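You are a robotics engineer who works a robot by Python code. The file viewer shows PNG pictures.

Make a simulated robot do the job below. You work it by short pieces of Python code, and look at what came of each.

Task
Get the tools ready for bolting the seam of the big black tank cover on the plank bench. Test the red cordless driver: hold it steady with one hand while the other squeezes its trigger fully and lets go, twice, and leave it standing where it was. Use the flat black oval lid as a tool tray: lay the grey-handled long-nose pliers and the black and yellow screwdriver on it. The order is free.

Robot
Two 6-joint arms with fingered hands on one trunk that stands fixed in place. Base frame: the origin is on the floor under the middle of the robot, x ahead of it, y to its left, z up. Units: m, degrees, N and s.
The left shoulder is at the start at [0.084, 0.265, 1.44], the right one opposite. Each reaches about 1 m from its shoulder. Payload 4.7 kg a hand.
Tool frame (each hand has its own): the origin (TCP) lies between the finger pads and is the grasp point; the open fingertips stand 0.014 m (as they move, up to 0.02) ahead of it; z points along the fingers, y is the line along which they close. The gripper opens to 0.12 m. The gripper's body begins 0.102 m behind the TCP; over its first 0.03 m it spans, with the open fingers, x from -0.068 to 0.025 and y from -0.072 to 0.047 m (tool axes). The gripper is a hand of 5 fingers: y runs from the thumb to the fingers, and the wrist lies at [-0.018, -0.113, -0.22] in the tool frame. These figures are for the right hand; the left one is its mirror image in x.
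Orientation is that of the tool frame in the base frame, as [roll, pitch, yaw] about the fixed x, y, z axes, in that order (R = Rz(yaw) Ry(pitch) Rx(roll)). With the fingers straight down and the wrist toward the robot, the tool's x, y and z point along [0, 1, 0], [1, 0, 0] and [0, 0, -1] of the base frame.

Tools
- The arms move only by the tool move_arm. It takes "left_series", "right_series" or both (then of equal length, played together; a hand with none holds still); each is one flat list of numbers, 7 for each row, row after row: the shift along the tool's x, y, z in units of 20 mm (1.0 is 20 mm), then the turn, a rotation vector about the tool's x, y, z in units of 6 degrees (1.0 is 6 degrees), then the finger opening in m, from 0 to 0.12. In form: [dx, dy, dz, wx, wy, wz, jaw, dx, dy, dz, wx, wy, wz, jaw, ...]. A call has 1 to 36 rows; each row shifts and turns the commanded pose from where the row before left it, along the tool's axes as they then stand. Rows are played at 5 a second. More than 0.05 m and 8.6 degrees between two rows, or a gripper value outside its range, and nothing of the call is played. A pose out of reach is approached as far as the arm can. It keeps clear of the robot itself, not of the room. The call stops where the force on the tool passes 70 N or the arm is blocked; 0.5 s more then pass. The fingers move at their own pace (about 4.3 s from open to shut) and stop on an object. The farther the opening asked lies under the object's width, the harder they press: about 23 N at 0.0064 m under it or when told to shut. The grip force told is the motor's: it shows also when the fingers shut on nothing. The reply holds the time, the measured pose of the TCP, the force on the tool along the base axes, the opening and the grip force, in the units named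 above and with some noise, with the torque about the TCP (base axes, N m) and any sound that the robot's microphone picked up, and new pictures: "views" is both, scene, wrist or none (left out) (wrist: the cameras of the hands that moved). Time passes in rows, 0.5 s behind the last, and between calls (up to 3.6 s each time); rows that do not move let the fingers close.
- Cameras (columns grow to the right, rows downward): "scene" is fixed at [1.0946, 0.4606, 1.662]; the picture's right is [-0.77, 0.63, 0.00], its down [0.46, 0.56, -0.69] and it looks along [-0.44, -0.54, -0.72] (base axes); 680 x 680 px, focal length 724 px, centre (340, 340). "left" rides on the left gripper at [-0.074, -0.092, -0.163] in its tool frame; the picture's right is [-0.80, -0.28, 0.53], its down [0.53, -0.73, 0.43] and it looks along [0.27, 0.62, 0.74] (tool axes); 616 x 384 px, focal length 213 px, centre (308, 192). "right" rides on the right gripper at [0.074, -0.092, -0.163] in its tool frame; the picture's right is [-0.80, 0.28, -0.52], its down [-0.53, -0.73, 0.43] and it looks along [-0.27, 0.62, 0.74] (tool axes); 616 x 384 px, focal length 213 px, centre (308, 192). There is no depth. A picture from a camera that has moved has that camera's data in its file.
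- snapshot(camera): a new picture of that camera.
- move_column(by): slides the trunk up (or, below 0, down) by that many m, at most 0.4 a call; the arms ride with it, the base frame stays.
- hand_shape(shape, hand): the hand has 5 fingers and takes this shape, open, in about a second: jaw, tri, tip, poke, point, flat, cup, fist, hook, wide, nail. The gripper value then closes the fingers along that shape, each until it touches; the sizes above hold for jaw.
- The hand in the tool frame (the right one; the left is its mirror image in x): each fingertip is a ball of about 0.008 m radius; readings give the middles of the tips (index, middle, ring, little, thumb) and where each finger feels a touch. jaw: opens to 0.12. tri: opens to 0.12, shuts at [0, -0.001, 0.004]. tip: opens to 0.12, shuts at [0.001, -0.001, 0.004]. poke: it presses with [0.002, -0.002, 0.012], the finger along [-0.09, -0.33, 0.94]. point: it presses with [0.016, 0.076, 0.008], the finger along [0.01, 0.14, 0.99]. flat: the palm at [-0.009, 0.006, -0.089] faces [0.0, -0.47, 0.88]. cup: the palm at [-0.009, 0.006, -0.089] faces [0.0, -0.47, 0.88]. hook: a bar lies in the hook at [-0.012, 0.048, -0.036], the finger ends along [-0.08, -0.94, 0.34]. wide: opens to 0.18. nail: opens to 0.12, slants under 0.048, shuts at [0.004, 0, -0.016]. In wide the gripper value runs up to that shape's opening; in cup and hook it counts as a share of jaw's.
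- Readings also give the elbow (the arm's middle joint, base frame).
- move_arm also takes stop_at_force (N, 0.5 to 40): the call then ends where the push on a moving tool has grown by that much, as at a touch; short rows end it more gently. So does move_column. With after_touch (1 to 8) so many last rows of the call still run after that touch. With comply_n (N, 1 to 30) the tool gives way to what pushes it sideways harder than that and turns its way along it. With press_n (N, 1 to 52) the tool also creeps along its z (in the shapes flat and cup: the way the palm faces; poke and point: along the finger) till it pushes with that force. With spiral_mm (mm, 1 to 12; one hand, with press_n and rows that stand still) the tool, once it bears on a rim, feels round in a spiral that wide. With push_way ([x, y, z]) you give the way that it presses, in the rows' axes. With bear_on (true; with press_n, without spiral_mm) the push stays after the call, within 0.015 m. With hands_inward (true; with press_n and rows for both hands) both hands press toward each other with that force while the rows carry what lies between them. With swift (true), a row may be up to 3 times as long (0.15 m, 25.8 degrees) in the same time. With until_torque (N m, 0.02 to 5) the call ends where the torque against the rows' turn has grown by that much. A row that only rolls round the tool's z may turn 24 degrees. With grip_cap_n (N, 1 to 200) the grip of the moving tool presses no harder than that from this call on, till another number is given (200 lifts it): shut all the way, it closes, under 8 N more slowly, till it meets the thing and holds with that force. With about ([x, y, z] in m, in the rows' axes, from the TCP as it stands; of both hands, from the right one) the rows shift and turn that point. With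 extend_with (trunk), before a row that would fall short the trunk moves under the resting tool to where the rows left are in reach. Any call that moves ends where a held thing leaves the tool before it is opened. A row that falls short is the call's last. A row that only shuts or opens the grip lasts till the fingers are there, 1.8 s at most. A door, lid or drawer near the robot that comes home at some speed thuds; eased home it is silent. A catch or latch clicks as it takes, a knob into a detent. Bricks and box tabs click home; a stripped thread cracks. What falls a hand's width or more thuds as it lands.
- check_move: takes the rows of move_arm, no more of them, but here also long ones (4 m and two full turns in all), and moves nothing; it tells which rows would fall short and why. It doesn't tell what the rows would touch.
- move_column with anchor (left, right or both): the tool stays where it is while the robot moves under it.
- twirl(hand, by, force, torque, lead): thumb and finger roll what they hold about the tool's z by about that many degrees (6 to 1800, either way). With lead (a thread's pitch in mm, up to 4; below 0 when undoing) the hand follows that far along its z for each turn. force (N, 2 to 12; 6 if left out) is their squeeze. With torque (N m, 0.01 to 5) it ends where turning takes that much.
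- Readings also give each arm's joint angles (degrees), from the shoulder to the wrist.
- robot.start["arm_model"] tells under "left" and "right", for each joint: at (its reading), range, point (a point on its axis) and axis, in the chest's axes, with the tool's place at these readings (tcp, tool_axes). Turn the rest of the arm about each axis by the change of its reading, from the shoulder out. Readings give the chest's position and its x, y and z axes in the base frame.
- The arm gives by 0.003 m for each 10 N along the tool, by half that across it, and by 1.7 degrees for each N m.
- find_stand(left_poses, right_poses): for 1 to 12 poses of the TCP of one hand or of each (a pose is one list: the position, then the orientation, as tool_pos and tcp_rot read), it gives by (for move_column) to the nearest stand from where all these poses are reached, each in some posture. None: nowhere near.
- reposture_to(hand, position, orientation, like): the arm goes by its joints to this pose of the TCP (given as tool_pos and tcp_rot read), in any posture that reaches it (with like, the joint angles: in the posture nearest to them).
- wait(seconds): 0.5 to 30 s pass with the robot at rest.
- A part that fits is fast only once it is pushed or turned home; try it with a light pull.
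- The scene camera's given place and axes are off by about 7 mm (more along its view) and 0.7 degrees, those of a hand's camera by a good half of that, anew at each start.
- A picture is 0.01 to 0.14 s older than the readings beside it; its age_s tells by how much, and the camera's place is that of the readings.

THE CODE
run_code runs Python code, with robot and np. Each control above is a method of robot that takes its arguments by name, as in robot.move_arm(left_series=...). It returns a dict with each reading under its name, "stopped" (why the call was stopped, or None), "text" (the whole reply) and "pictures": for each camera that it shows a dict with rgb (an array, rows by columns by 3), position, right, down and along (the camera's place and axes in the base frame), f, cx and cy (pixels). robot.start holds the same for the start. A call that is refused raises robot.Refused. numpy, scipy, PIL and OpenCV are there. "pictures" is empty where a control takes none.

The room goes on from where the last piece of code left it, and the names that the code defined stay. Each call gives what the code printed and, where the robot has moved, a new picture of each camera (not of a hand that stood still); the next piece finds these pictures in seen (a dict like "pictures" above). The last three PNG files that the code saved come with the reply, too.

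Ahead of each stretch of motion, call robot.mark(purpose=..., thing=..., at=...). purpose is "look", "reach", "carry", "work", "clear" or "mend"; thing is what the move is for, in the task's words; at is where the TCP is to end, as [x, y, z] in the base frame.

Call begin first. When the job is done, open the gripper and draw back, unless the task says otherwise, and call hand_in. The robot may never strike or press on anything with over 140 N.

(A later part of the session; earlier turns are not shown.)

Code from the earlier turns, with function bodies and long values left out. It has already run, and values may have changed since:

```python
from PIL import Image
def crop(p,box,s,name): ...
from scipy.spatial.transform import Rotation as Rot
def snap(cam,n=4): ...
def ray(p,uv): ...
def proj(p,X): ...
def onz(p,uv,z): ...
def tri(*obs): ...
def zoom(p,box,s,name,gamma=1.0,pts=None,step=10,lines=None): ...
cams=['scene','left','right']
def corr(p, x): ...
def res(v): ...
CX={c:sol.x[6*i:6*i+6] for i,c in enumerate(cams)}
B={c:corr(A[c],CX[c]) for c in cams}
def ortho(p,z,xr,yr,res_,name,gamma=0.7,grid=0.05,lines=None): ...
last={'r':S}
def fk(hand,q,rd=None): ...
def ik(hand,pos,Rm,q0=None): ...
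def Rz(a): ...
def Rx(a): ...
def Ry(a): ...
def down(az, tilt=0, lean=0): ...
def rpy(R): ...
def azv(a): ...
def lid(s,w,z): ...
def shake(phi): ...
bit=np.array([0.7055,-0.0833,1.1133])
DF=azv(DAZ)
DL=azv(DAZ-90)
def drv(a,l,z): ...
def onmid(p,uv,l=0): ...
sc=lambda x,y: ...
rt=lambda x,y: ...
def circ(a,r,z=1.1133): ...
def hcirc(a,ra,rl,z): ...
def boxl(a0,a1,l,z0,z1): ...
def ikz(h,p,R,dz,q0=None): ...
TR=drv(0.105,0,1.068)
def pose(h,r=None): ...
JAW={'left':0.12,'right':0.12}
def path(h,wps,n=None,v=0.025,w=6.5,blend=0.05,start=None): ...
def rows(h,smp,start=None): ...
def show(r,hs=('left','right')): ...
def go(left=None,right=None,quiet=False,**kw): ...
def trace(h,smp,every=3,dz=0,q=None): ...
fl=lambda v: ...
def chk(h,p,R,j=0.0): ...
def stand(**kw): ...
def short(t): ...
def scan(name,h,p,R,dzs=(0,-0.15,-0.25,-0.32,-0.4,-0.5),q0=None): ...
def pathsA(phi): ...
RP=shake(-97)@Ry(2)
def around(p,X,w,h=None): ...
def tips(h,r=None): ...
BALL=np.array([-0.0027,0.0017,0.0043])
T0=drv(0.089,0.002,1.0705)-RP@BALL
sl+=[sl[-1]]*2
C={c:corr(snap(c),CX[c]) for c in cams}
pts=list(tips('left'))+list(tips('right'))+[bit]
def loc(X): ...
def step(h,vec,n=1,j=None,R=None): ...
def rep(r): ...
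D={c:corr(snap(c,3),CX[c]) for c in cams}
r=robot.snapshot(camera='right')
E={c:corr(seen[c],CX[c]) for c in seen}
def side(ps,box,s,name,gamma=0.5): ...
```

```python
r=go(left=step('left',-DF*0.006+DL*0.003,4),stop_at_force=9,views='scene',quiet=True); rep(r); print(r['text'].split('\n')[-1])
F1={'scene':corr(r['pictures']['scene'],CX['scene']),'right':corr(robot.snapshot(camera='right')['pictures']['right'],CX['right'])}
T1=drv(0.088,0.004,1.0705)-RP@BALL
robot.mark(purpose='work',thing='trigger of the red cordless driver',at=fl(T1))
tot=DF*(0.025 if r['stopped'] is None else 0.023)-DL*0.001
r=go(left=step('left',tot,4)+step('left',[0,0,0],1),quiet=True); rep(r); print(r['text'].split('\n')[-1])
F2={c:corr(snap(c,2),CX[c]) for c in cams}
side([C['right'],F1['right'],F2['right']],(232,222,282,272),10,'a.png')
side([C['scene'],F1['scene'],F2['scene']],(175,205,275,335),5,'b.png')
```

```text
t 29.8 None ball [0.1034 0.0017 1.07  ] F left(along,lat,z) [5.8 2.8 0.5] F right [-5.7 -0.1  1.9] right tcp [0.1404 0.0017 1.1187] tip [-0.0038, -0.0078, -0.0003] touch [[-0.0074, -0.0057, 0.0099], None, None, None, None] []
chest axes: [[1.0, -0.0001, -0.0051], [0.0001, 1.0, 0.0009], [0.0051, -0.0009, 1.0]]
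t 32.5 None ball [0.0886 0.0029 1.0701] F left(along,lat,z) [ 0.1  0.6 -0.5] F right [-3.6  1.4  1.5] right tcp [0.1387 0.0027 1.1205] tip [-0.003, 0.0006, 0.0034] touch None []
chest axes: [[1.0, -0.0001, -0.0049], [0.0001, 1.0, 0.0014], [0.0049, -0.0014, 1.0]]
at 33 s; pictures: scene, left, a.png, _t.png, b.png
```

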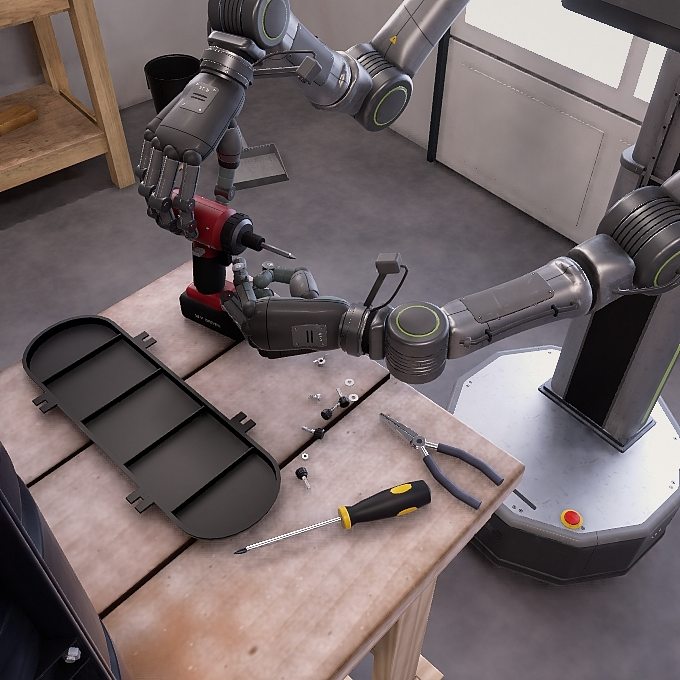

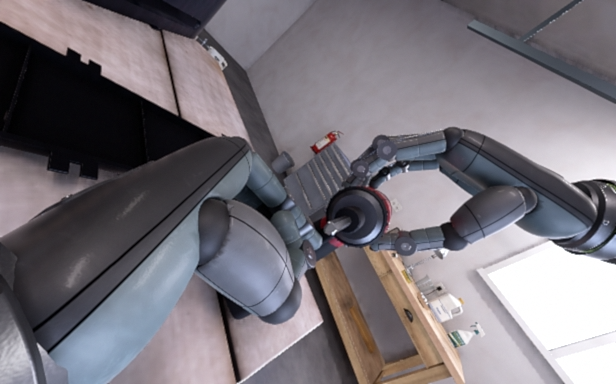

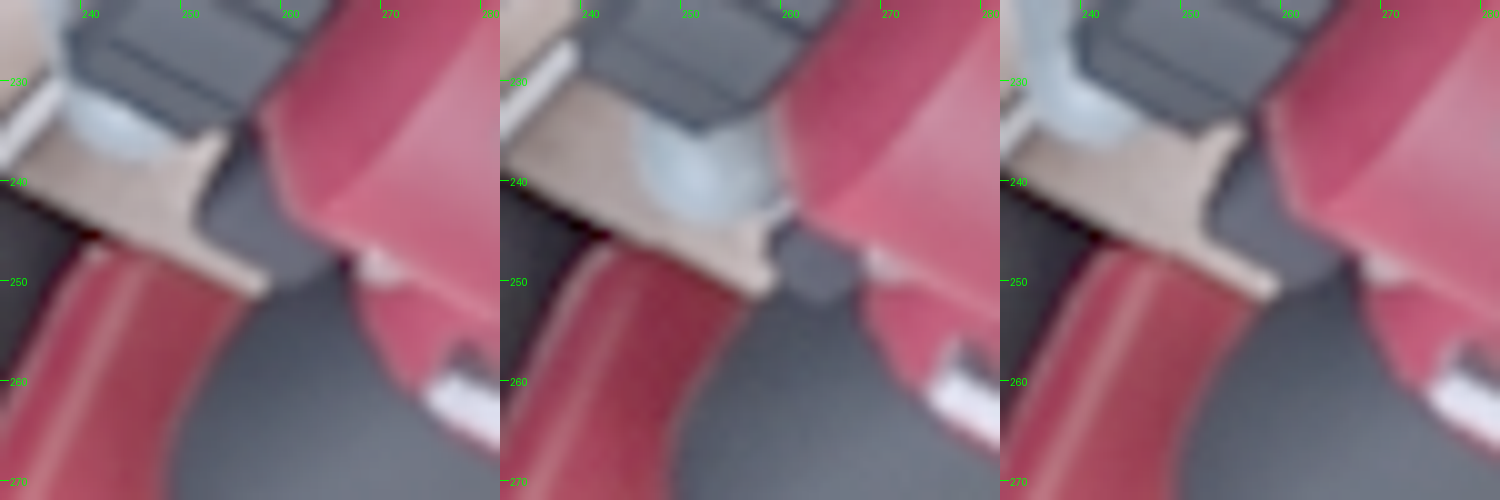

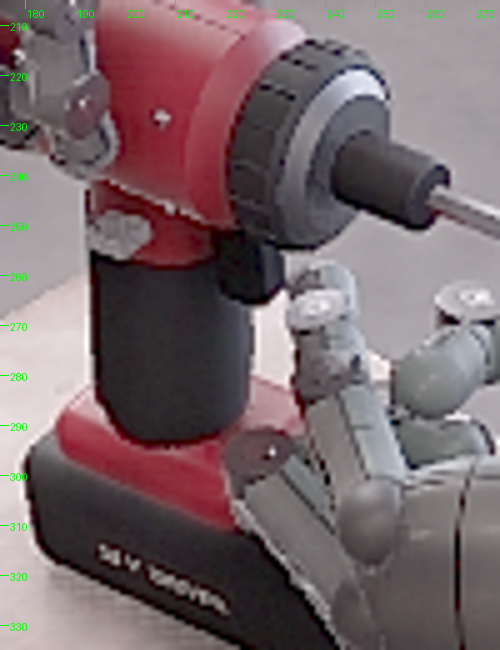

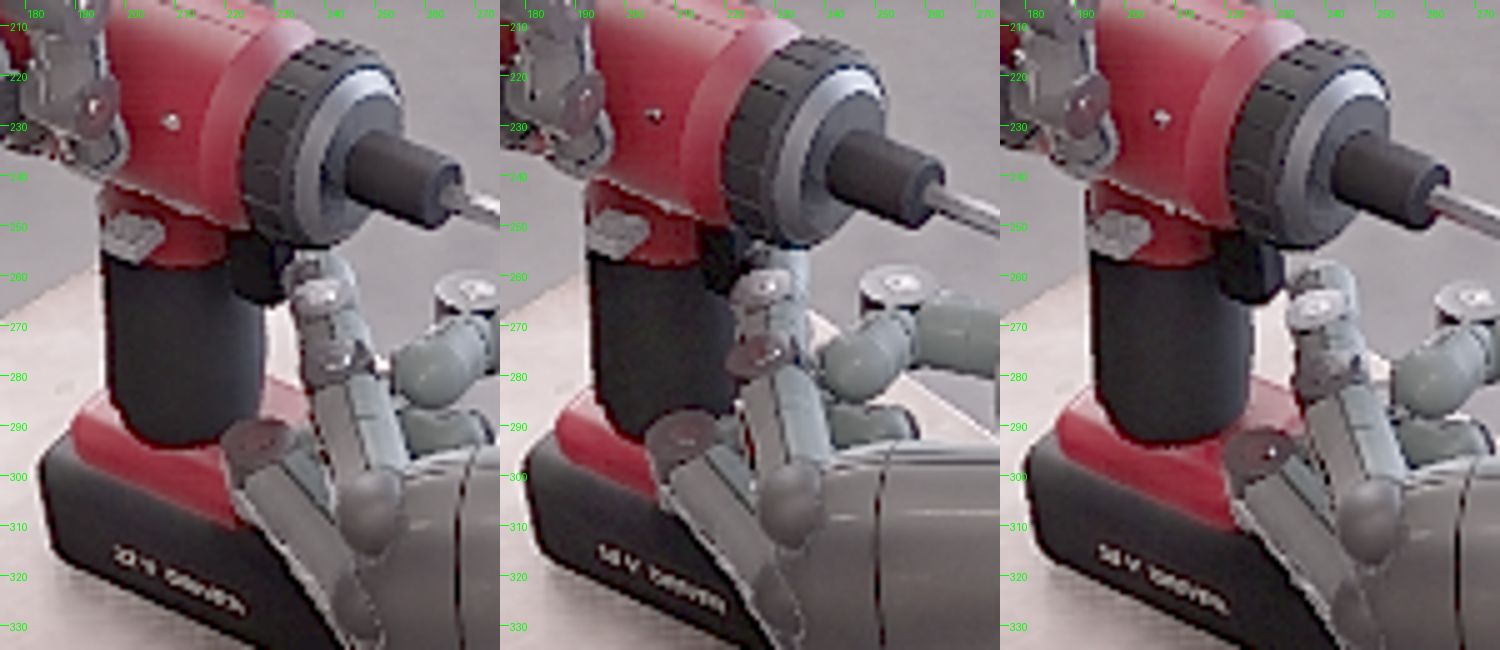

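```python
robot.mark(purpose='work',thing='trigger of the red cordless driver',at=fl(pose('left')[0]-DF*0.03+DL*0.004))
a=step('left',-DF*0.012,3)+step('left',-DF*0.018+DL*0.004,6)+step('left',[0,0,0],3)
r=go(left=a,right=[0,0,0,0,0,0,0.039]*12,stop_at_force=20,views='both',quiet=True); rep(r)
H1={c:corr(p,CX[c]) for c,p in r['pictures'].items()}
H1b=corr(robot.snapshot(camera='right')['pictures']['right'],CX['right'])
robot.mark(purpose='clear',thing='trigger of the red cordless driver',at=fl(pose('left')[0]+DF*0.035))
r=go(left=step('left',DF*0.035-DL*0.003,5),quiet=True); rep(r)
H2={c:corr(snap(c,2),CX[c]) for c in cams}
side([F1['right'],H1['right'],H1b,H2['right']],(237,222,277,262),10,'a.png')
side([F1['scene'],H1['scene'],H2['scene']],(175,205,305,335),4,'b.png')
side([C['left'],F2['left'],H1['left'],H2['left']],(295,190,375,270),5,'c.png')
```

```text
t 35.8 None ball [0.1061 0.0044 1.0689] F left(along,lat,z) [15.8 -1.   0.2] F right [-11.1   1.6   0.1] right tcp [0.1417 0.0006 1.119 ] tip [-0.0037, -0.007, 0.0008] touch [[-0.0071, -0.0042, 0.0112], None, None, None, None] ['heard: click']
t 39.3 None ball [0.0858 0.005  1.0694] F left(along,lat,z) [-0.8  0.1 -0.6] F right [-4.8  1.9  3.1] right tcp [0.1398 0.0015 1.1207] tip [-0.0027, 0.0022, 0.0038] touch None []
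at 39 s; pictures: scene, left, b.png, _t.png, c.png
```

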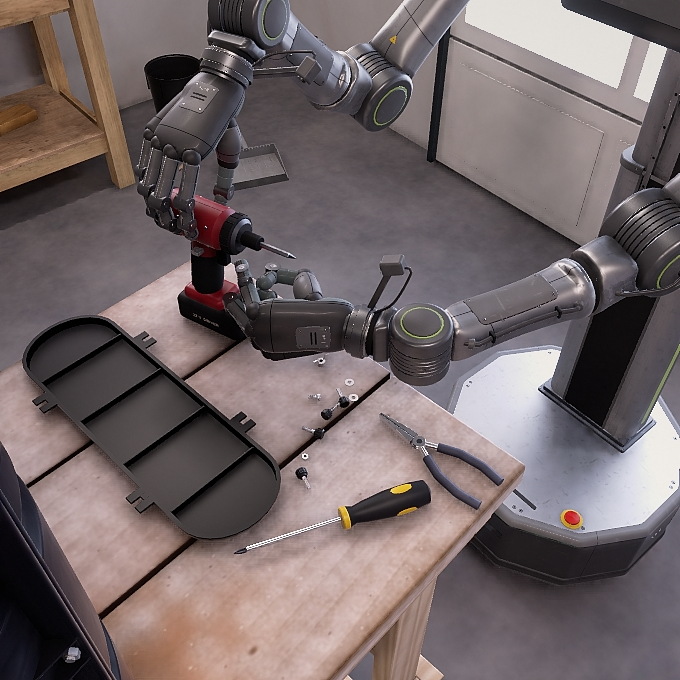

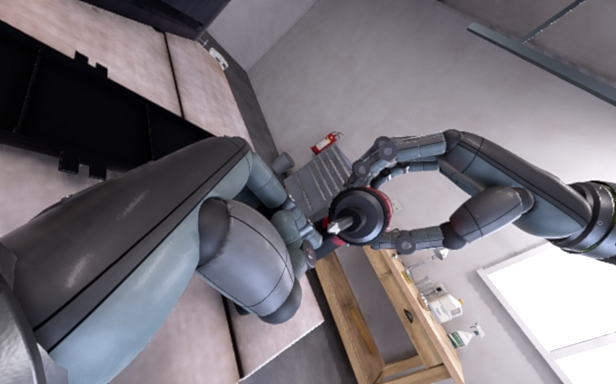

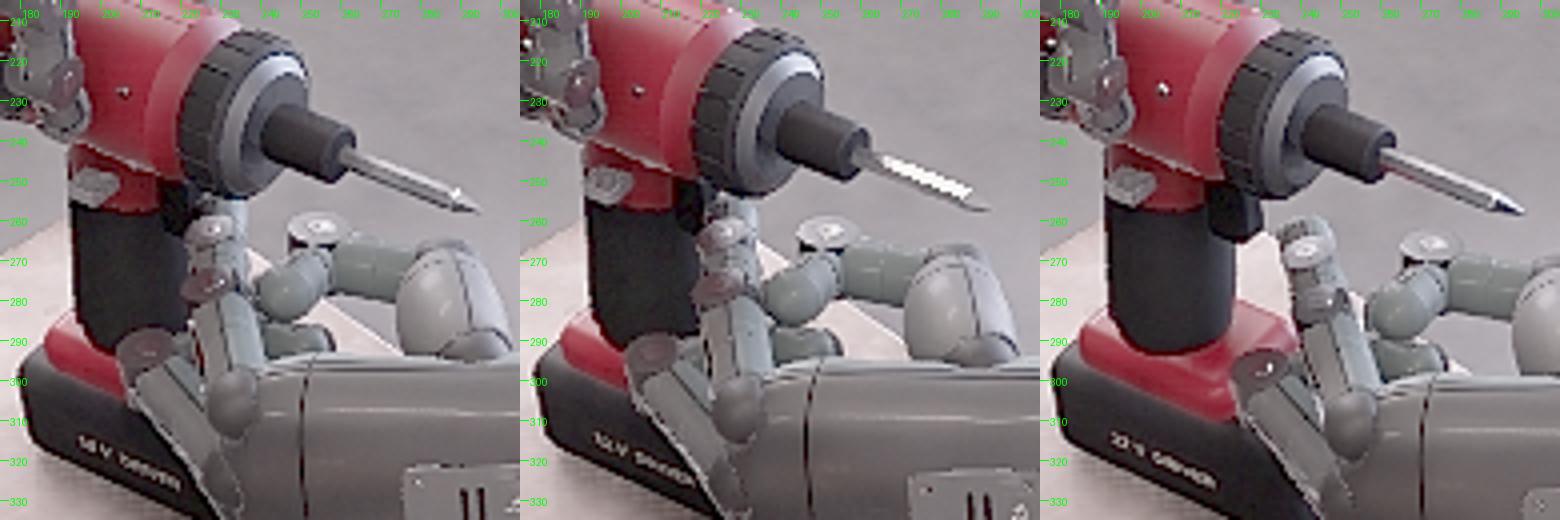

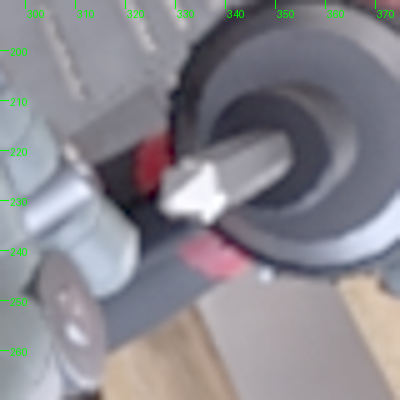

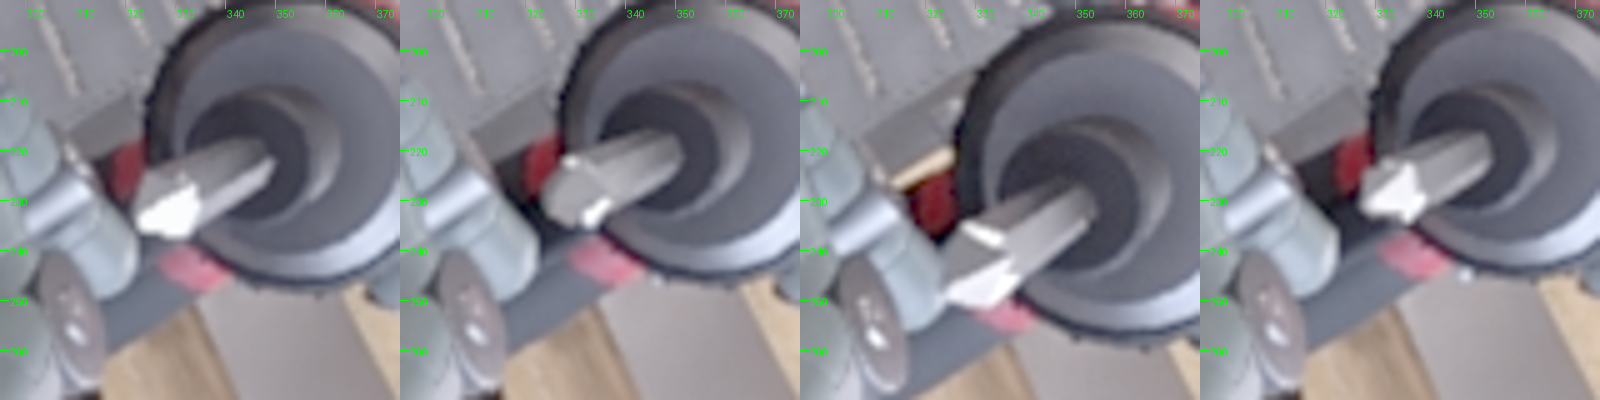

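View /workdir/runs/start0/a.png

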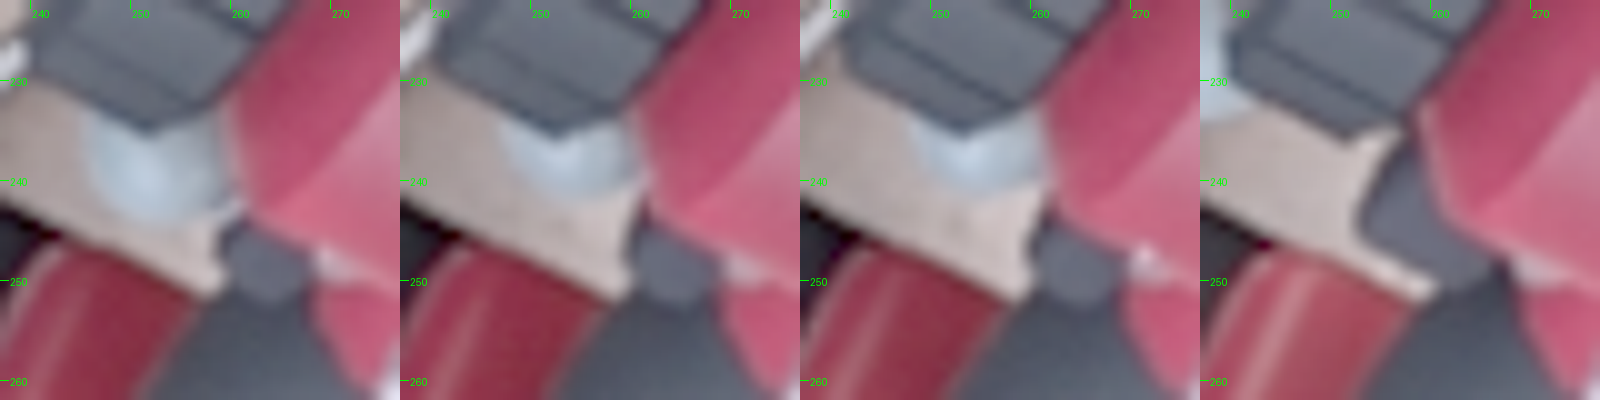

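```python
def side(ps,box,s,name,gamma=0.5,**kw):
    ims=[]
    for p in ps:
        zoom(p,box if isinstance(box,tuple) else box[len(ims)],s,'/tmp/_t.bmp',gamma=gamma,**kw); ims.append(np.array(Image.open('/tmp/_t.bmp')))
    Image.fromarray(np.concatenate(ims,1)).save(name)
print('shaft root',tri((B['scene'],(220+484/4,380+553/4)),(B['right'],(553/5-1,30+174/5)),(B['left'],(350+165/5,80+425/5))))
SDT=np.array([0.9461,0.1097,0.9628]);SAZ=-19.7;SF=azv(SAZ);SL=azv(SAZ+90)
def sdl(T=None,F=None):
    T=SDT if T is None else T;F=SF if F is None else F; l=np.cross([0,0,1],F);l/=np.linalg.norm(l);u=np.cross(F,l)
    return [[T-F*a+r*(np.cos(t)*l+np.sin(t)*u) for t in np.linspace(0,2*np.pi,30)] for a,r in((0.121,0.0125),(0.131,0.0095),(0.17,0.0145),(0.2,0.0145),(0.221,0.0125))]+[[T,T-F*0.222]]
cen=SDT-SF*0.174
zoom(B['scene'],around(B['scene'],cen,70,50),8,'a.png',gamma=0.6,lines=sdl())
side([B['left'],B['right']],[around(B['left'],cen,55),around(B['right'],cen,55)],7,'b.png',gamma=0.6,lines=sdl())
CAM=np.array([-0.074,-0.092,-0.163])
def drvdist(X):
    a,l,z=loc(X);a-=0.004;l-=0.002; rr=np.hypot(l,z-1.1133)
    return min(np.hypot(max(a0-a,0,a-a1),max(rr-r0,0)) for a0,a1,r0 in((0,0.05,0.003),(0.05,0.075,0.01),(0.075,0.195,0.028)))
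for dz in(-0.16,-0.2):
  for s,t,l in((-0.06,15,-18),(-0.06,20,-18),(-0.06,20,-22),(-0.06,25,-18)):
    p=lid(s,0.028,0.978);R=down(6.5,t,l);q,e,pts=ikz('left',p,R,dz,[60,-5,0,40,-10,-50,40])
    print(dz,s,t,l,q.round(0),round(e,4),pts[5].round(3),'wrist-driver %.3f cam-driver %.3f'%(drvdist(pts[5]),drvdist(p+R@CAM)),short(chk('left',p-[0,0,dz],R)))
  for t,l in((0,0),(3,-3),(5,0)):
    p=lid(-0.133,-0.012,0.976);R=down(6.5,t,l);q,e,pts=ikz('left',p,R,dz,[60,-5,0,40,-10,-50,40])
    print(dz,'pl',t,l,q.round(0),round(e,4),pts[5].round(3),'wrist-driver %.3f cam-driver %.3f'%(drvdist(pts[5]),drvdist(p+R@CAM)),short(chk('left',p-[0,0,dz],R)))
  for nm,p,R in(('sdpre',cen+[0,0,0.06],down(70.3,8,-18)),('plpre',np.array([0.687,0.182,1.01]),down(7,0,0))):
    q,e,pts=ikz('left',p,R,dz,[60,-5,0,40,-10,-50,40]);print(dz,nm,q.round(0),round(e,4),pts[3].round(2),short(chk('left',p-[0,0,dz],R)))
```

```text
shaft root (array([0.8357, 0.149 , 0.9646]), [[-1.9, 0.1], [-0.7, -1.6], [0.9, 1.1]])
-0.16 -0.06 15 -18 [ 70.  -6.   0.  31. -10. -45.  46.] 0.0 [ 0.774 -0.     1.147] wrist-driver 0.111 cam-driver 0.080 ok
-0.16 -0.06 20 -18 [ 66.  -8.   0.  37. -18. -44.  49.] 0.0 [ 0.76  -0.007  1.132] wrist-driver 0.094 cam-driver 0.068 ok
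-0.16 -0.06 20 -22 [ 65.  -7.   0.  39. -15. -43.  49.] 0.0 [0.759 0.004 1.127] wrist-driver 0.102 cam-driver 0.074 ok
-0.16 -0.06 25 -18 [ 63.  -9.   0.  41. -25. -42.  53.] 0.0 [ 0.746 -0.013  1.117] wrist-driver 0.080 cam-driver 0.058 ok
-0.16 pl 0 0 [ 73.  -4.   0.  34.  -8. -70.  30.] 0.0 [0.786 0.018 1.196] wrist-driver 0.151 cam-driver 0.099 ok
-0.16 pl 3 -3 [ 68.  -4.   0.  43.  -8. -70.  31.] 0.0 [0.773 0.028 1.189] wrist-driver 0.149 cam-driver 0.099 ok
-0.16 pl 5 0 [ 68.  -5.   0.  44. -13. -70.  31.] 0.0 [0.767 0.016 1.186] wrist-driver 0.136 cam-driver 0.089 ok
-0.16 sdpre [  51.   -8.    0.   83.  -47. -106.   73.] 0.0 [0.41 0.15 1.02] robot's body 0.286
-0.16 plpre [  41.    3.    0.  109.   -5. -113.   15.] 0.0 [0.38 0.25 0.97] ok
-0.2 -0.06 15 -18 [ 71.  -6.   0.  36.  -9. -51.  44.] 0.0 [ 0.774 -0.     1.147] wrist-driver 0.111 cam-driver 0.080 ok
-0.2 -0.06 20 -18 [ 68.  -7.   0.  42. -15. -49.  47.] 0.0 [ 0.76  -0.007  1.132] wrist-driver 0.094 cam-driver 0.068 ok
-0.2 -0.06 20 -22 [ 66.  -7.   0.  44. -13. -48.  48.] 0.0 [0.759 0.004 1.127] wrist-driver 0.102 cam-driver 0.074 ok
-0.2 -0.06 25 -18 [ 65.  -9.   0.  45. -22. -47.  50.] 0.0 [ 0.746 -0.013  1.117] wrist-driver 0.080 cam-driver 0.058 ok
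-0.2 pl 0 0 [ 74.  -3.   0.  37.  -7. -74.  30.] 0.0 [0.786 0.018 1.196] wrist-driver 0.151 cam-driver 0.099 ok
-0.2 pl 3 -3 [ 70.  -3.   0.  45.  -7. -74.  30.] 0.0 [0.773 0.028 1.189] wrist-driver 0.149 cam-driver 0.099 ok
-0.2 pl 5 0 [ 70.  -5.   0.  46. -11. -74.  30.] 0.0 [0.767 0.016 1.186] wrist-driver 0.136 cam-driver 0.089 ok
-0.2 sdpre [  54.   -7.    0.   85.  -46. -110.   71.] 0.0 [0.42 0.15 1.  ] robot's body 0.297
-0.2 plpre [  44.    4.    0.  111.   -4. -115.   16.] 0.0108 [0.4  0.25 0.95] he shoulder) 0.023
at 39 s; pictures: scene, a.png, b.png
```

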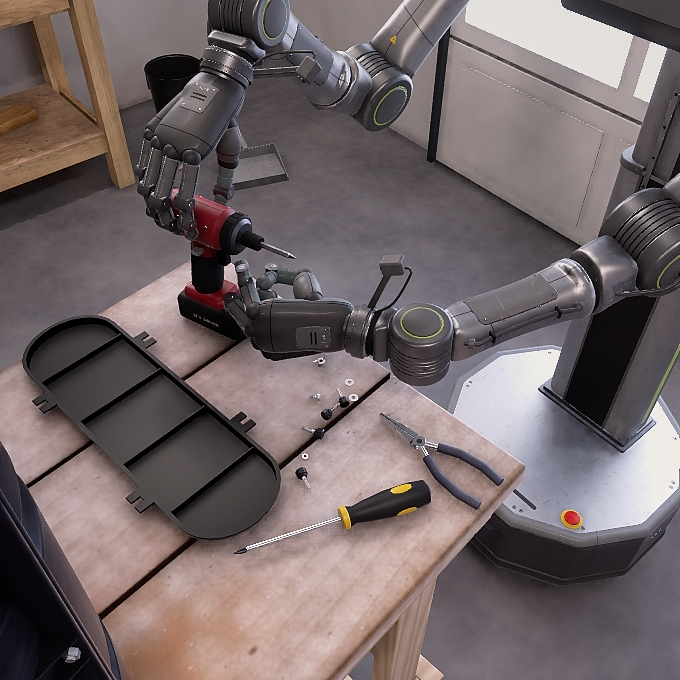

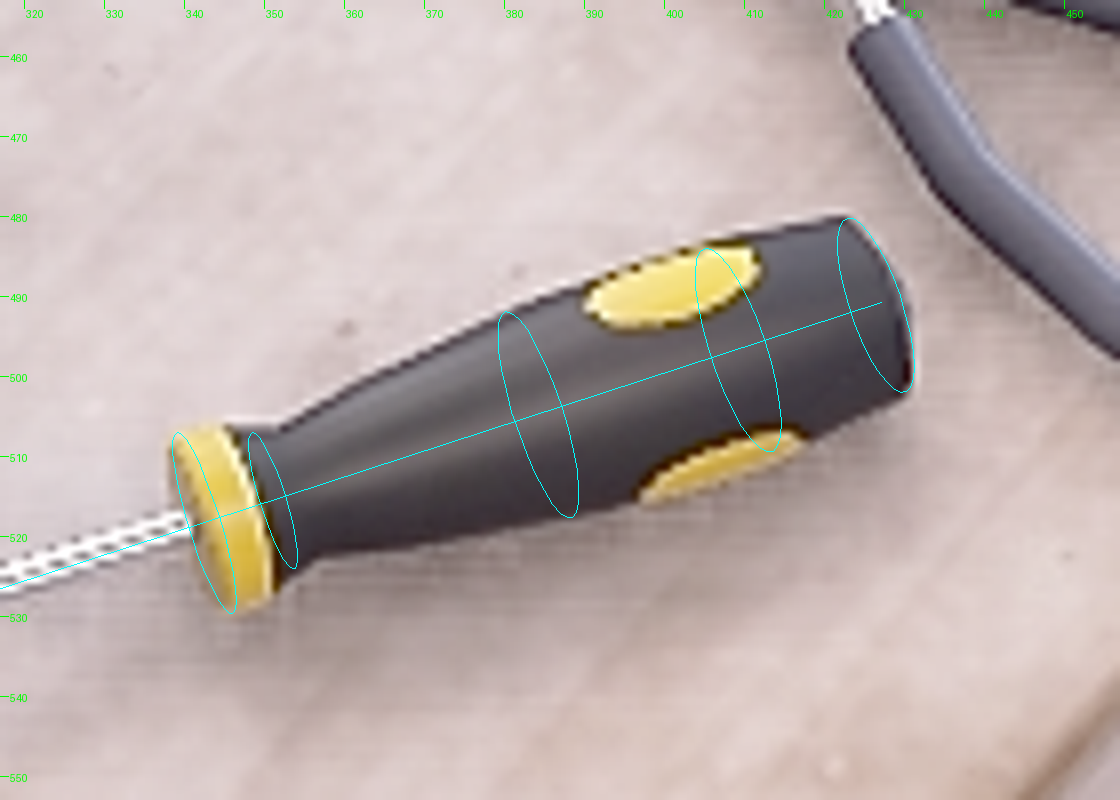

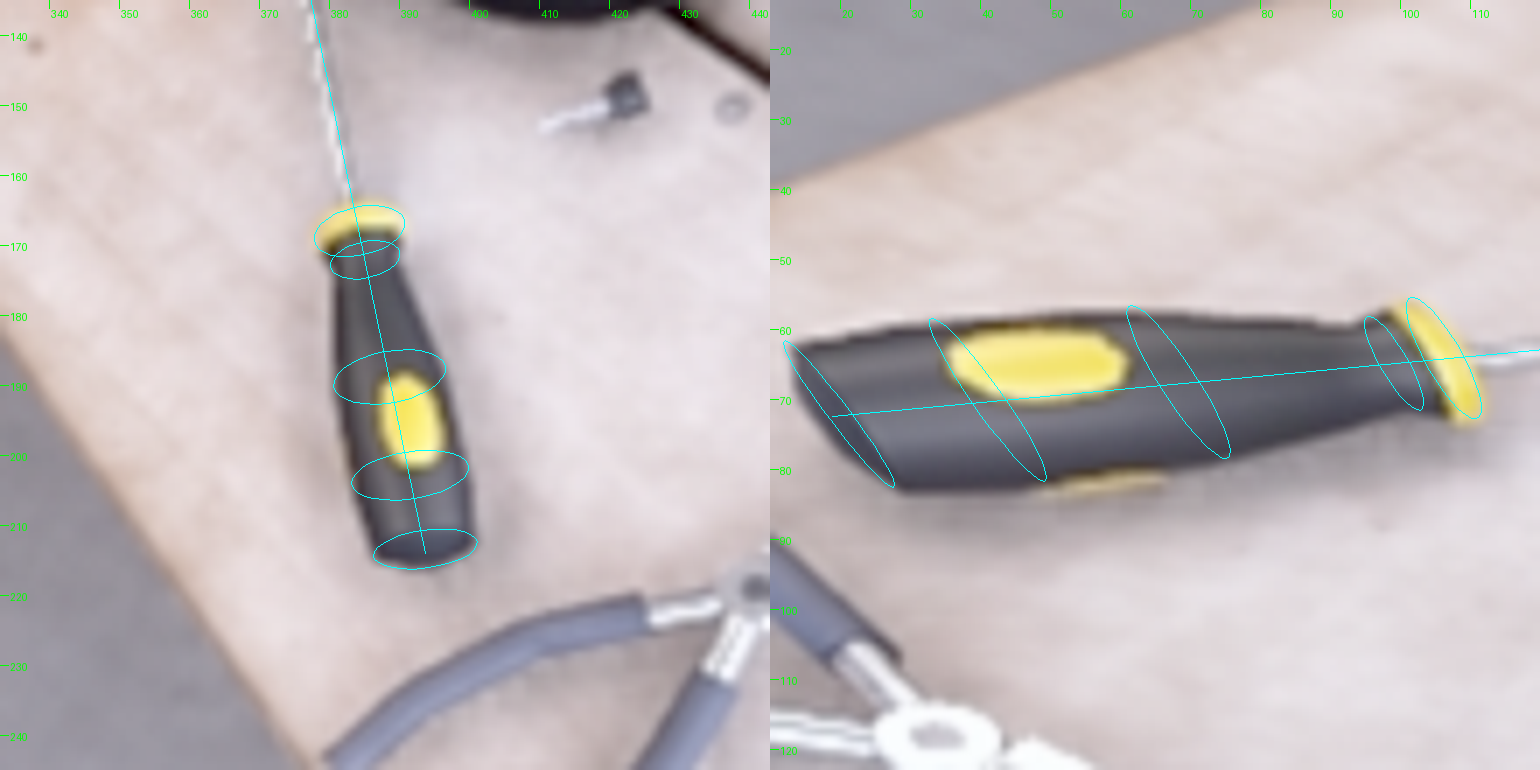

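```python
DZ=-0.15
RS=down(70.3,5,-18)
cen=SDT-SF*0.175; cen[2]=0.9635
pl,Rl=pose('left');pr,Rr=pose('right')
above=cen+[0,0,0.045-DZ]
sl=path('left',[(pl+DF*0.14+[0.01,0,0.004],Rl,0.0),(np.array([0.74,0.11,1.13]),Rot.from_matrix(Rl).as_matrix()@Rot.from_rotvec(0.5*Rot.from_matrix(Rl.T@RS).as_rotvec()).as_matrix(),0.0),(above,RS,0.0)]); n=len(sl)
RK=down(15,22)
op=[(pr,Rr,j) for j in(0.048,0.056,0.064,0.07,0.075)]
sr=op+path('right',[(pr+[-0.008,-0.003,0.07],Rr,0.085),(np.array([0.66,-0.25,1.19]),down(17,16),0.085),(np.array([0.57,-0.28,1.19]),RK,0.085)],n=n-5,start=op[-1])
print(n);trace('left',sl);trace('right',sr)
print(robot.check_move(left_series=rows('left',sl),right_series=rows('right',sr))['text'])
```

```text
28
0 [ 0.736 -0.156  1.067] 0.0 [ 37.  -9.   0.  51.  87. -44.  -5.] 0.0 elb [0.34 0.17 1.11] wr [0.65 0.08 1.06]
3 [ 0.728 -0.126  1.068] 0.0 [ 34.  -7.   0.  57.  85. -47.  -1.] 0.0 elb [0.33 0.18 1.09] wr [0.64 0.11 1.06]
6 [ 0.711 -0.062  1.07 ] 0.0 [ 28.  -3.   0.  67.  84. -51.   5.] 0.0 elb [0.3  0.22 1.07] wr [0.62 0.17 1.06]
9 [ 0.708 -0.003  1.082] 0.0 [ 24.   1.   0.  81.  69. -51.  24.] 0.0 elb [0.27 0.26 1.06] wr [0.6  0.22 1.1 ]
12 [0.722 0.047 1.103] 0.0 [ 23.   2.   0.  96.  40. -59.  51.] 0.0 elb [0.27 0.27 1.05] wr [0.57 0.23 1.18]
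15 [0.736 0.095 1.123] 0.0 [ 27.   2.   0. 105.  17. -74.  66.] 0.0 elb [0.3  0.26 1.07] wr [0.56 0.22 1.25]
18 [0.751 0.125 1.137] 0.0 [ 33.  -1.   0. 105.  -4. -89.  71.] 0.0 elb [0.33 0.23 1.09] wr [0.57 0.18 1.3 ]
21 [0.765 0.146 1.148] 0.0 [ 40.  -6.   0.  98. -25. -99.  71.] 0.0 elb [0.36 0.19 1.12] wr [0.61 0.13 1.34]
24 [0.777 0.163 1.156] 0.0 [  47.   -7.    0.   88.  -39. -104.   73.] 0.0 elb [0.39 0.16 1.16] wr [0.64 0.08 1.35]
27 [0.781 0.169 1.158] 0.0 [  49.   -8.    0.   84.  -43. -105.   75.] 0.0 elb [0.4  0.16 1.17] wr [0.66 0.07 1.35]
0 [ 0.753 -0.215  1.121] 0.048 [ 36.  14.   0.  98.  22. -85.  -3.] 0.0 elb [ 0.36 -0.34  1.12] wr [ 0.62 -0.28  1.32]
3 [ 0.753 -0.215  1.121] 0.07 [ 36.  14.   0.  98.  22. -85.  -3.] 0.0 elb [ 0.36 -0.34  1.12] wr [ 0.62 -0.28  1.32]
6 [ 0.752 -0.215  1.127] 0.076 [ 37.  14.   0.  99.  23. -86.  -3.] 0.0 elb [ 0.37 -0.34  1.12] wr [ 0.62 -0.28  1.32]
9 [ 0.749 -0.216  1.158] 0.08 [ 39.  16.   0. 101.  24. -90.  -1.] 0.0 elb [ 0.38 -0.35  1.14] wr [ 0.61 -0.28  1.36]
12 [ 0.735 -0.222  1.189] 0.085 [ 40.  17.   0. 105.  26. -94.   2.] 0.0 elb [ 0.38 -0.36  1.15] wr [ 0.6  -0.29  1.38]
15 [ 0.698 -0.236  1.19 ] 0.085 [ 35.  20.   0. 114.  27. -95.   5.] 0.0 elb [ 0.36 -0.38  1.13] wr [ 0.55 -0.3   1.38]
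18 [ 0.659 -0.25   1.19 ] 0.085 [ 30.  23.   0. 123.  28. -94.   9.] 0.0 elb [ 0.32 -0.41  1.11] wr [ 0.5  -0.32  1.37]
21 [ 0.619 -0.264  1.19 ] 0.085 [ 25.  26.   0. 131.  30. -93.  13.] 0.0 elb [ 0.29 -0.44  1.1 ] wr [ 0.45 -0.33  1.36]
24 [ 0.583 -0.276  1.19 ] 0.085 [ 20.  30.   0. 137.  31. -91.  17.] 0.0 elb [ 0.25 -0.47  1.1 ] wr [ 0.41 -0.34  1.35]
27 [ 0.57 -0.28  1.19] 0.085 [ 18.  31.   0. 140.  31. -90.  19.] 0.0 elb [ 0.24 -0.48  1.1 ] wr [ 0.39 -0.35  1.35]
every row is in reach
left fingertips at the last pose, as now bent (base frame): [[0.785, 0.171, 1.155], [0.752, 0.172, 1.207], [0.73, 0.175, 1.21], [0.715, 0.177, 1.213], [0.77, 0.166, 1.206]]
right fingertips at the last pose, as now bent (base frame): [[0.599, -0.261, 1.196], [0.605, -0.281, 1.198], [0.608, -0.301, 1.201], [0.604, -0.321, 1.213], [0.542, -0.284, 1.174]]
at 39 s; pictures: scene
```

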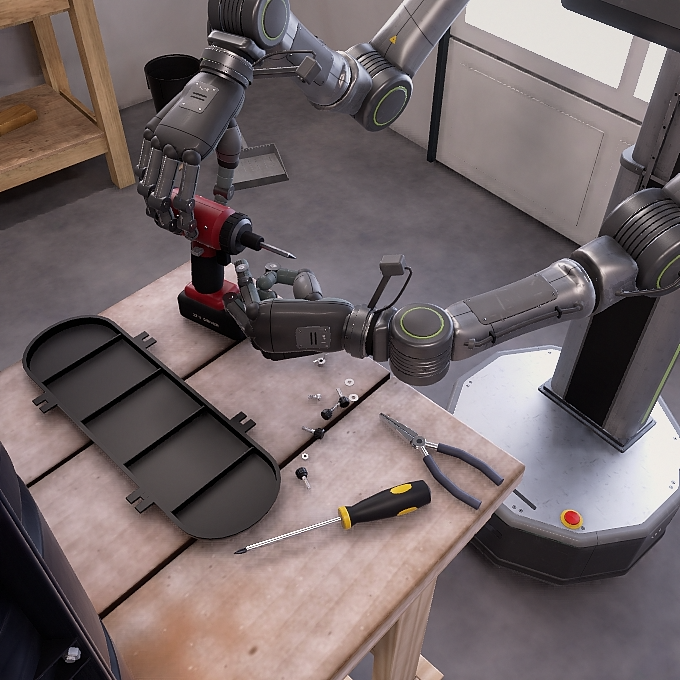

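```python
RK=down(17,15)
sr=op+path('right',[(pr+[-0.008,-0.003,0.07],Rr,0.085),(np.array([0.595,-0.27,1.19]),RK,0.085)],n=n-5,start=op[-1])
t=robot.check_move(left_series=rows('left',sl),right_series=rows('right',sr))['text']; assert 'every row' in t,t
robot.mark(purpose='clear',thing='red cordless driver',at=fl(sr[-1][0]))
r=go(left=sl,right=sr)
assert r['stopped'] is None
robot.mark(purpose='reach',thing='black and yellow screwdriver',at=fl(cen))
r=robot.hand_shape(shape='tri',hand='left'); last['r']=r; JAW['left']=0.12
r=robot.move_column(by=DZ); last['r']=r; show(r)
K={c:corr(snap(c),CX[c]) for c in cams}
zoom(K['left'],around(K['left'],cen,120,100),5,'a.png',gamma=0.6,lines=sdl(),pts=tips('left'))
```

```text
t 46.4 stopped None
   left_tool_pos: [0.7808, 0.1718, 1.1585]
   left_tcp_rot: [175.2, 18.0, 160.4]
   left_force: [0.4, -0.1, 1.1]
   left_ft_torque: [-0.01, 0.0, -0.03]
   left_grip_width: 0.0
   left_grip_force: 0.1
   left_shape: poke
   left_fingertips: [[-0.0032, 0.001, 0.0043], [0.012, -0.0037, -0.0561], [0.0292, -0.0084, -0.066], [0.0441, -0.0107, -0.0743], [-0.0072, -0.0041, -0.0496]]
   left_joint angles: [48.7, -7.7, 0.0, 84.8, -43.3, -105.9, 74.0]
   left_elbow: [0.3986, 0.1621, 1.1678]
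   right_tool_pos: [0.5952, -0.2681, 1.1885]
   right_tcp_rot: [165.3, -0.1, 106.9]
   right_force: [0.1, -0.4, -0.2]
   right_ft_torque: [-0.03, 0.0, 0.02]
   right_grip_width: 0.0845
   right_grip_force: 0.1
   right_shape: jaw
   right_fingertips: [[0.0071, 0.0515, 0.0058], [-0.0133, 0.0507, 0.0047], [-0.0337, 0.0512, -0.0001], [-0.0489, 0.0482, -0.0144], [0.0001, -0.0517, 0.0035]]
   right_joint angles: [24.8, 28.4, 0.0, 133.7, 33.5, -98.3, 16.1]
   right_elbow: [0.2838, -0.4521, 1.11]
   left joints allow a turn about the tool's z of: [200.0, -20.0]
   right joints allow a turn about the tool's z of: [30.0, -90.0]
   trunk travel left (down, up): [-0.912, 0.028]
   chest position: [0.0071, -0.0015, 1.4358]
t 49.7 stopped None
   left_tool_pos: [0.7818, 0.1707, 1.0105]
   left_tcp_rot: [175.0, 18.1, 160.2]
   left_force: [0.2, -0.1, 0.3]
   left_ft_torque: [-0.04, 0.01, 0.0]
   left_grip_width: 0.1167
   left_grip_force: 0.0
   left_shape: tri
   left_fingertips: [[-0.0096, 0.0662, 0.0046], [0.0094, 0.0688, 0.0047], [0.0292, -0.0084, -0.066], [0.0423, -0.0095, -0.0742], [0.0005, -0.0686, 0.0022]]
   left_joint angles: [48.8, -7.7, 0.0, 84.7, -43.3, -105.8, 74.0]
   left_elbow: [0.3968, 0.1615, 1.0189]
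   right_tool_pos: [0.5945, -0.2665, 1.0401]
   right_tcp_rot: [165.2, -0.2, 106.9]
   right_force: [-0.1, 0.4, -0.6]
   right_ft_torque: [0.02, 0.01, -0.02]
   right_grip_width: 0.0845
   right_grip_force: 0.0
   right_shape: jaw
   right_fingertips: [[0.0071, 0.0515, 0.0058], [-0.0133, 0.0507, 0.0047], [-0.0337, 0.0512, -0.0001], [-0.0489, 0.0482, -0.0144], [0.0001, -0.0517, 0.0035]]
   right_joint angles: [24.9, 28.5, 0.0, 133.8, 33.6, -98.4, 16.3]
   right_elbow: [0.2823, -0.4558, 0.9633]
   trunk travel left (down, up): [-0.762, 0.178]
   chest position: [0.006, -0.0018, 1.2841]
at 50 s; pictures: scene, right, left, a.png
```

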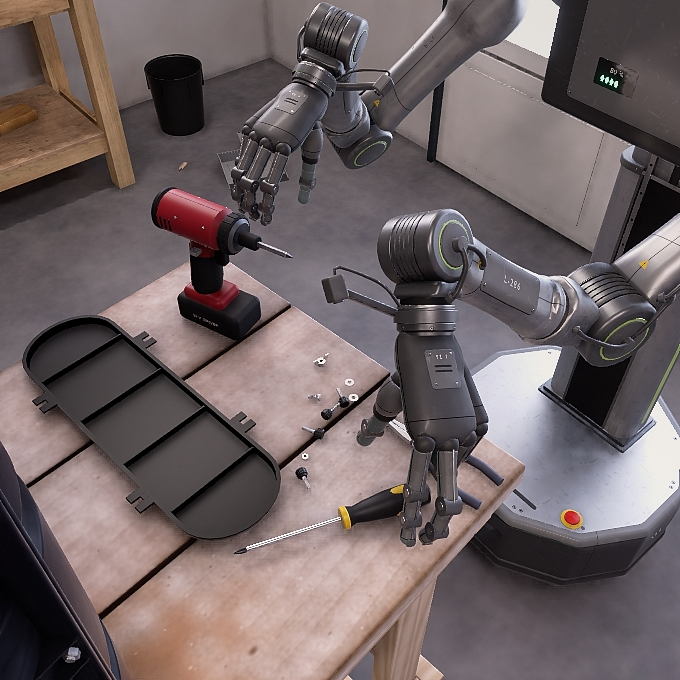

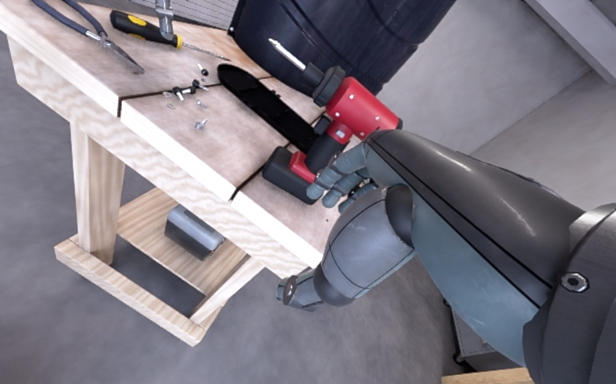

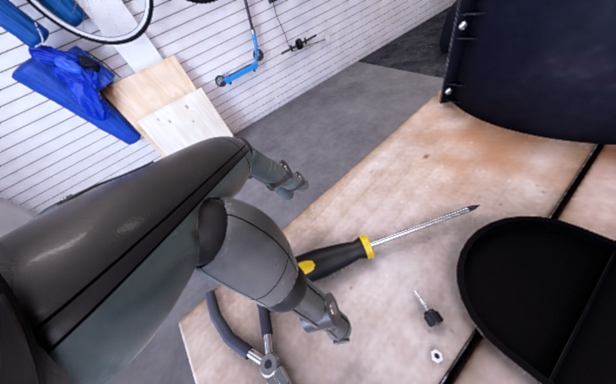

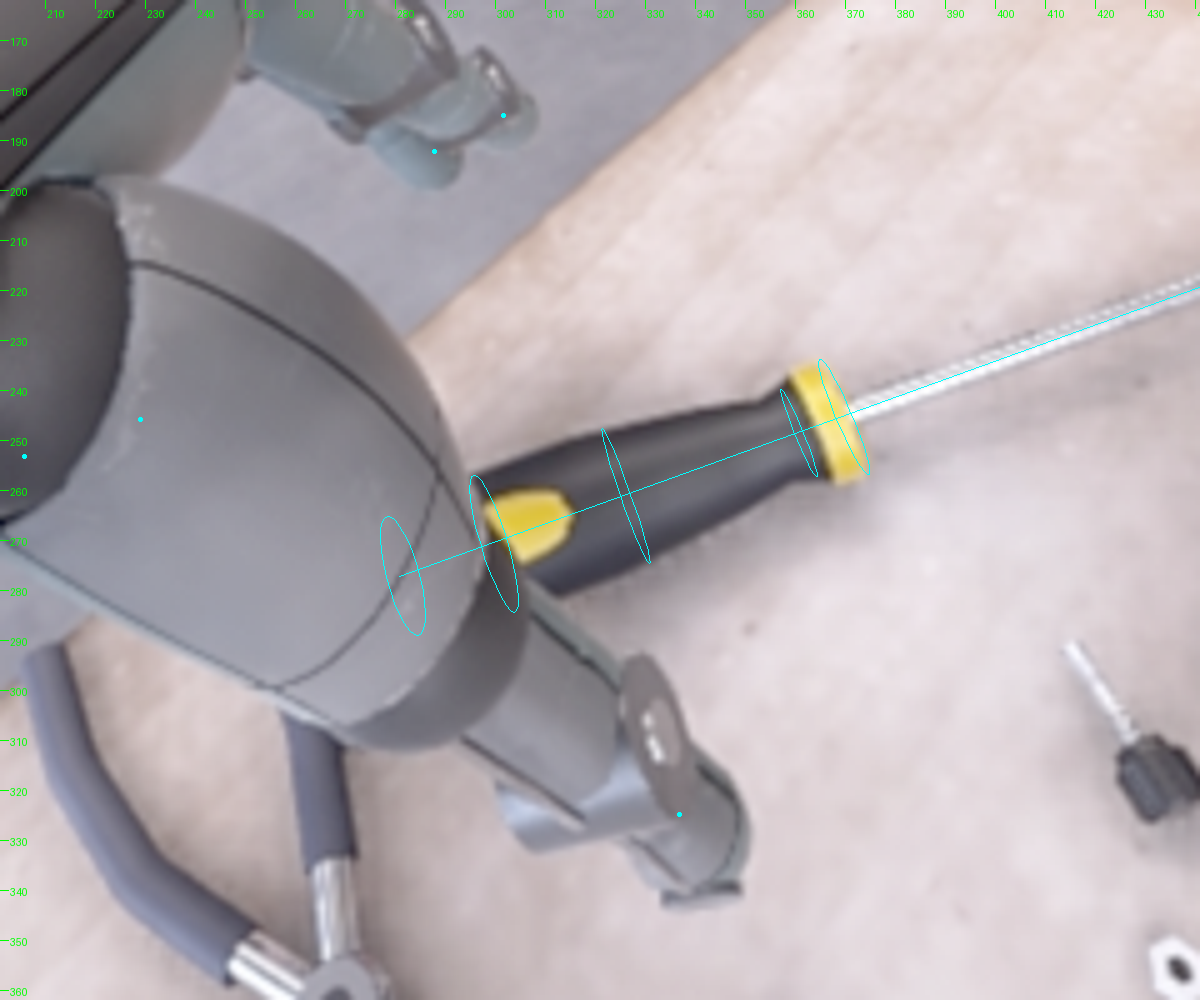

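```python
G=cen-RS@[0,0,0.004]-[0,0,0.0008]
robot.mark(purpose='reach',thing='black and yellow screwdriver',at=fl(G))
JAW['left']=0.11
sl=path('left',[(G,RS,0.044)],n=12)
r=go(left=sl,stop_at_force=8)
print(tips('left').round(4))
r=go(left=[0,0,0,0,0,0,0.015]*2)
print(tips('left').round(4))
K={c:corr(snap(c),CX[c]) for c in cams}
zoom(K['left'],around(K['left'],cen,100,70),6,'a.png',gamma=0.6,lines=sdl(),pts=tips('left'))
zoom(K['scene'],around(K['scene'],cen,100,70),6,'b.png',gamma=0.6,lines=sdl(),pts=tips('left'))
```

```text
t 53.8 stopped None
   left_tool_pos: [0.7781, 0.1695, 0.9668]
   left_tcp_rot: [175.1, 18.2, 160.4]
   left_force: [0.6, 2.7, 7.0]
   left_ft_torque: [-0.16, 0.07, 0.01]
   left_grip_width: 0.0429
   left_grip_force: 0.1
   left_shape: tri
   left_fingertips: [[-0.0114, 0.0306, 0.0048], [0.0106, 0.0303, 0.0053], [0.0292, -0.0084, -0.066], [0.0423, -0.0095, -0.0742], [-0.0012, -0.0291, 0.0028]]
   left_touch: [-, -, -, -, [0.0048, -0.0303, 0.0134]]
   left_joint angles: [45.2, -8.9, 0.0, 82.8, -44.1, -101.1, 76.7]
   left_elbow: [0.3779, 0.1591, 1.0016]
   left joints allow a turn about the tool's z of: [220.0, -20.0]
   trunk travel left (down, up): [-0.762, 0.178]
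   chest position: [0.005, -0.0012, 1.2853]
[[0.7993 0.1947 0.9683]
 [0.7797 0.2015 0.9609]
 [0.7281 0.1724 1.0195]
 [0.7134 0.1758 1.023 ]
 [0.7711 0.1415 0.9622]]
t 55.5 stopped None
   left_tool_pos: [0.7792, 0.1691, 0.9673]
   left_tcp_rot: [174.9, 18.1, 160.2]
   left_force: [1.4, -0.6, 4.2]
   left_mean force: [0.61, -0.22, 5.14]
   left_ft_torque: [0.06, -0.02, -0.06]
   left_grip_width: 0.0274
   left_grip_force: 23.3
   left_shape: tri
   left_fingertips: [[-0.0101, 0.0207, 0.0041], [0.0109, 0.0214, 0.0045], [0.0288, -0.0074, -0.0748], [0.0436, -0.008, -0.0821], [-0.0001, -0.0187, 0.0031]]
   left_touch: [[-0.0094, 0.0159, 0.0057], [0.0109, 0.0166, 0.0039], -, -, [-0.001, -0.0142, 0.0005]]
   left_joint angles: [45.1, -9.0, 0.0, 82.7, -44.3, -100.9, 76.7]
   left_elbow: [0.378, 0.1558, 0.9983]
   left joints allow a turn about the tool's z of: [220.0, -20.0]
   trunk travel left (down, up): [-0.762, 0.178]
   chest position: [0.0052, -0.0013, 1.2843]
[[0.796  0.1854 0.9683]
 [0.7776 0.1928 0.9615]
 [0.7271 0.173  1.0285]
 [0.7113 0.1773 1.0308]
 [0.7745 0.1513 0.9628]]
at 55 s; pictures: scene, left, a.png, b.png
```

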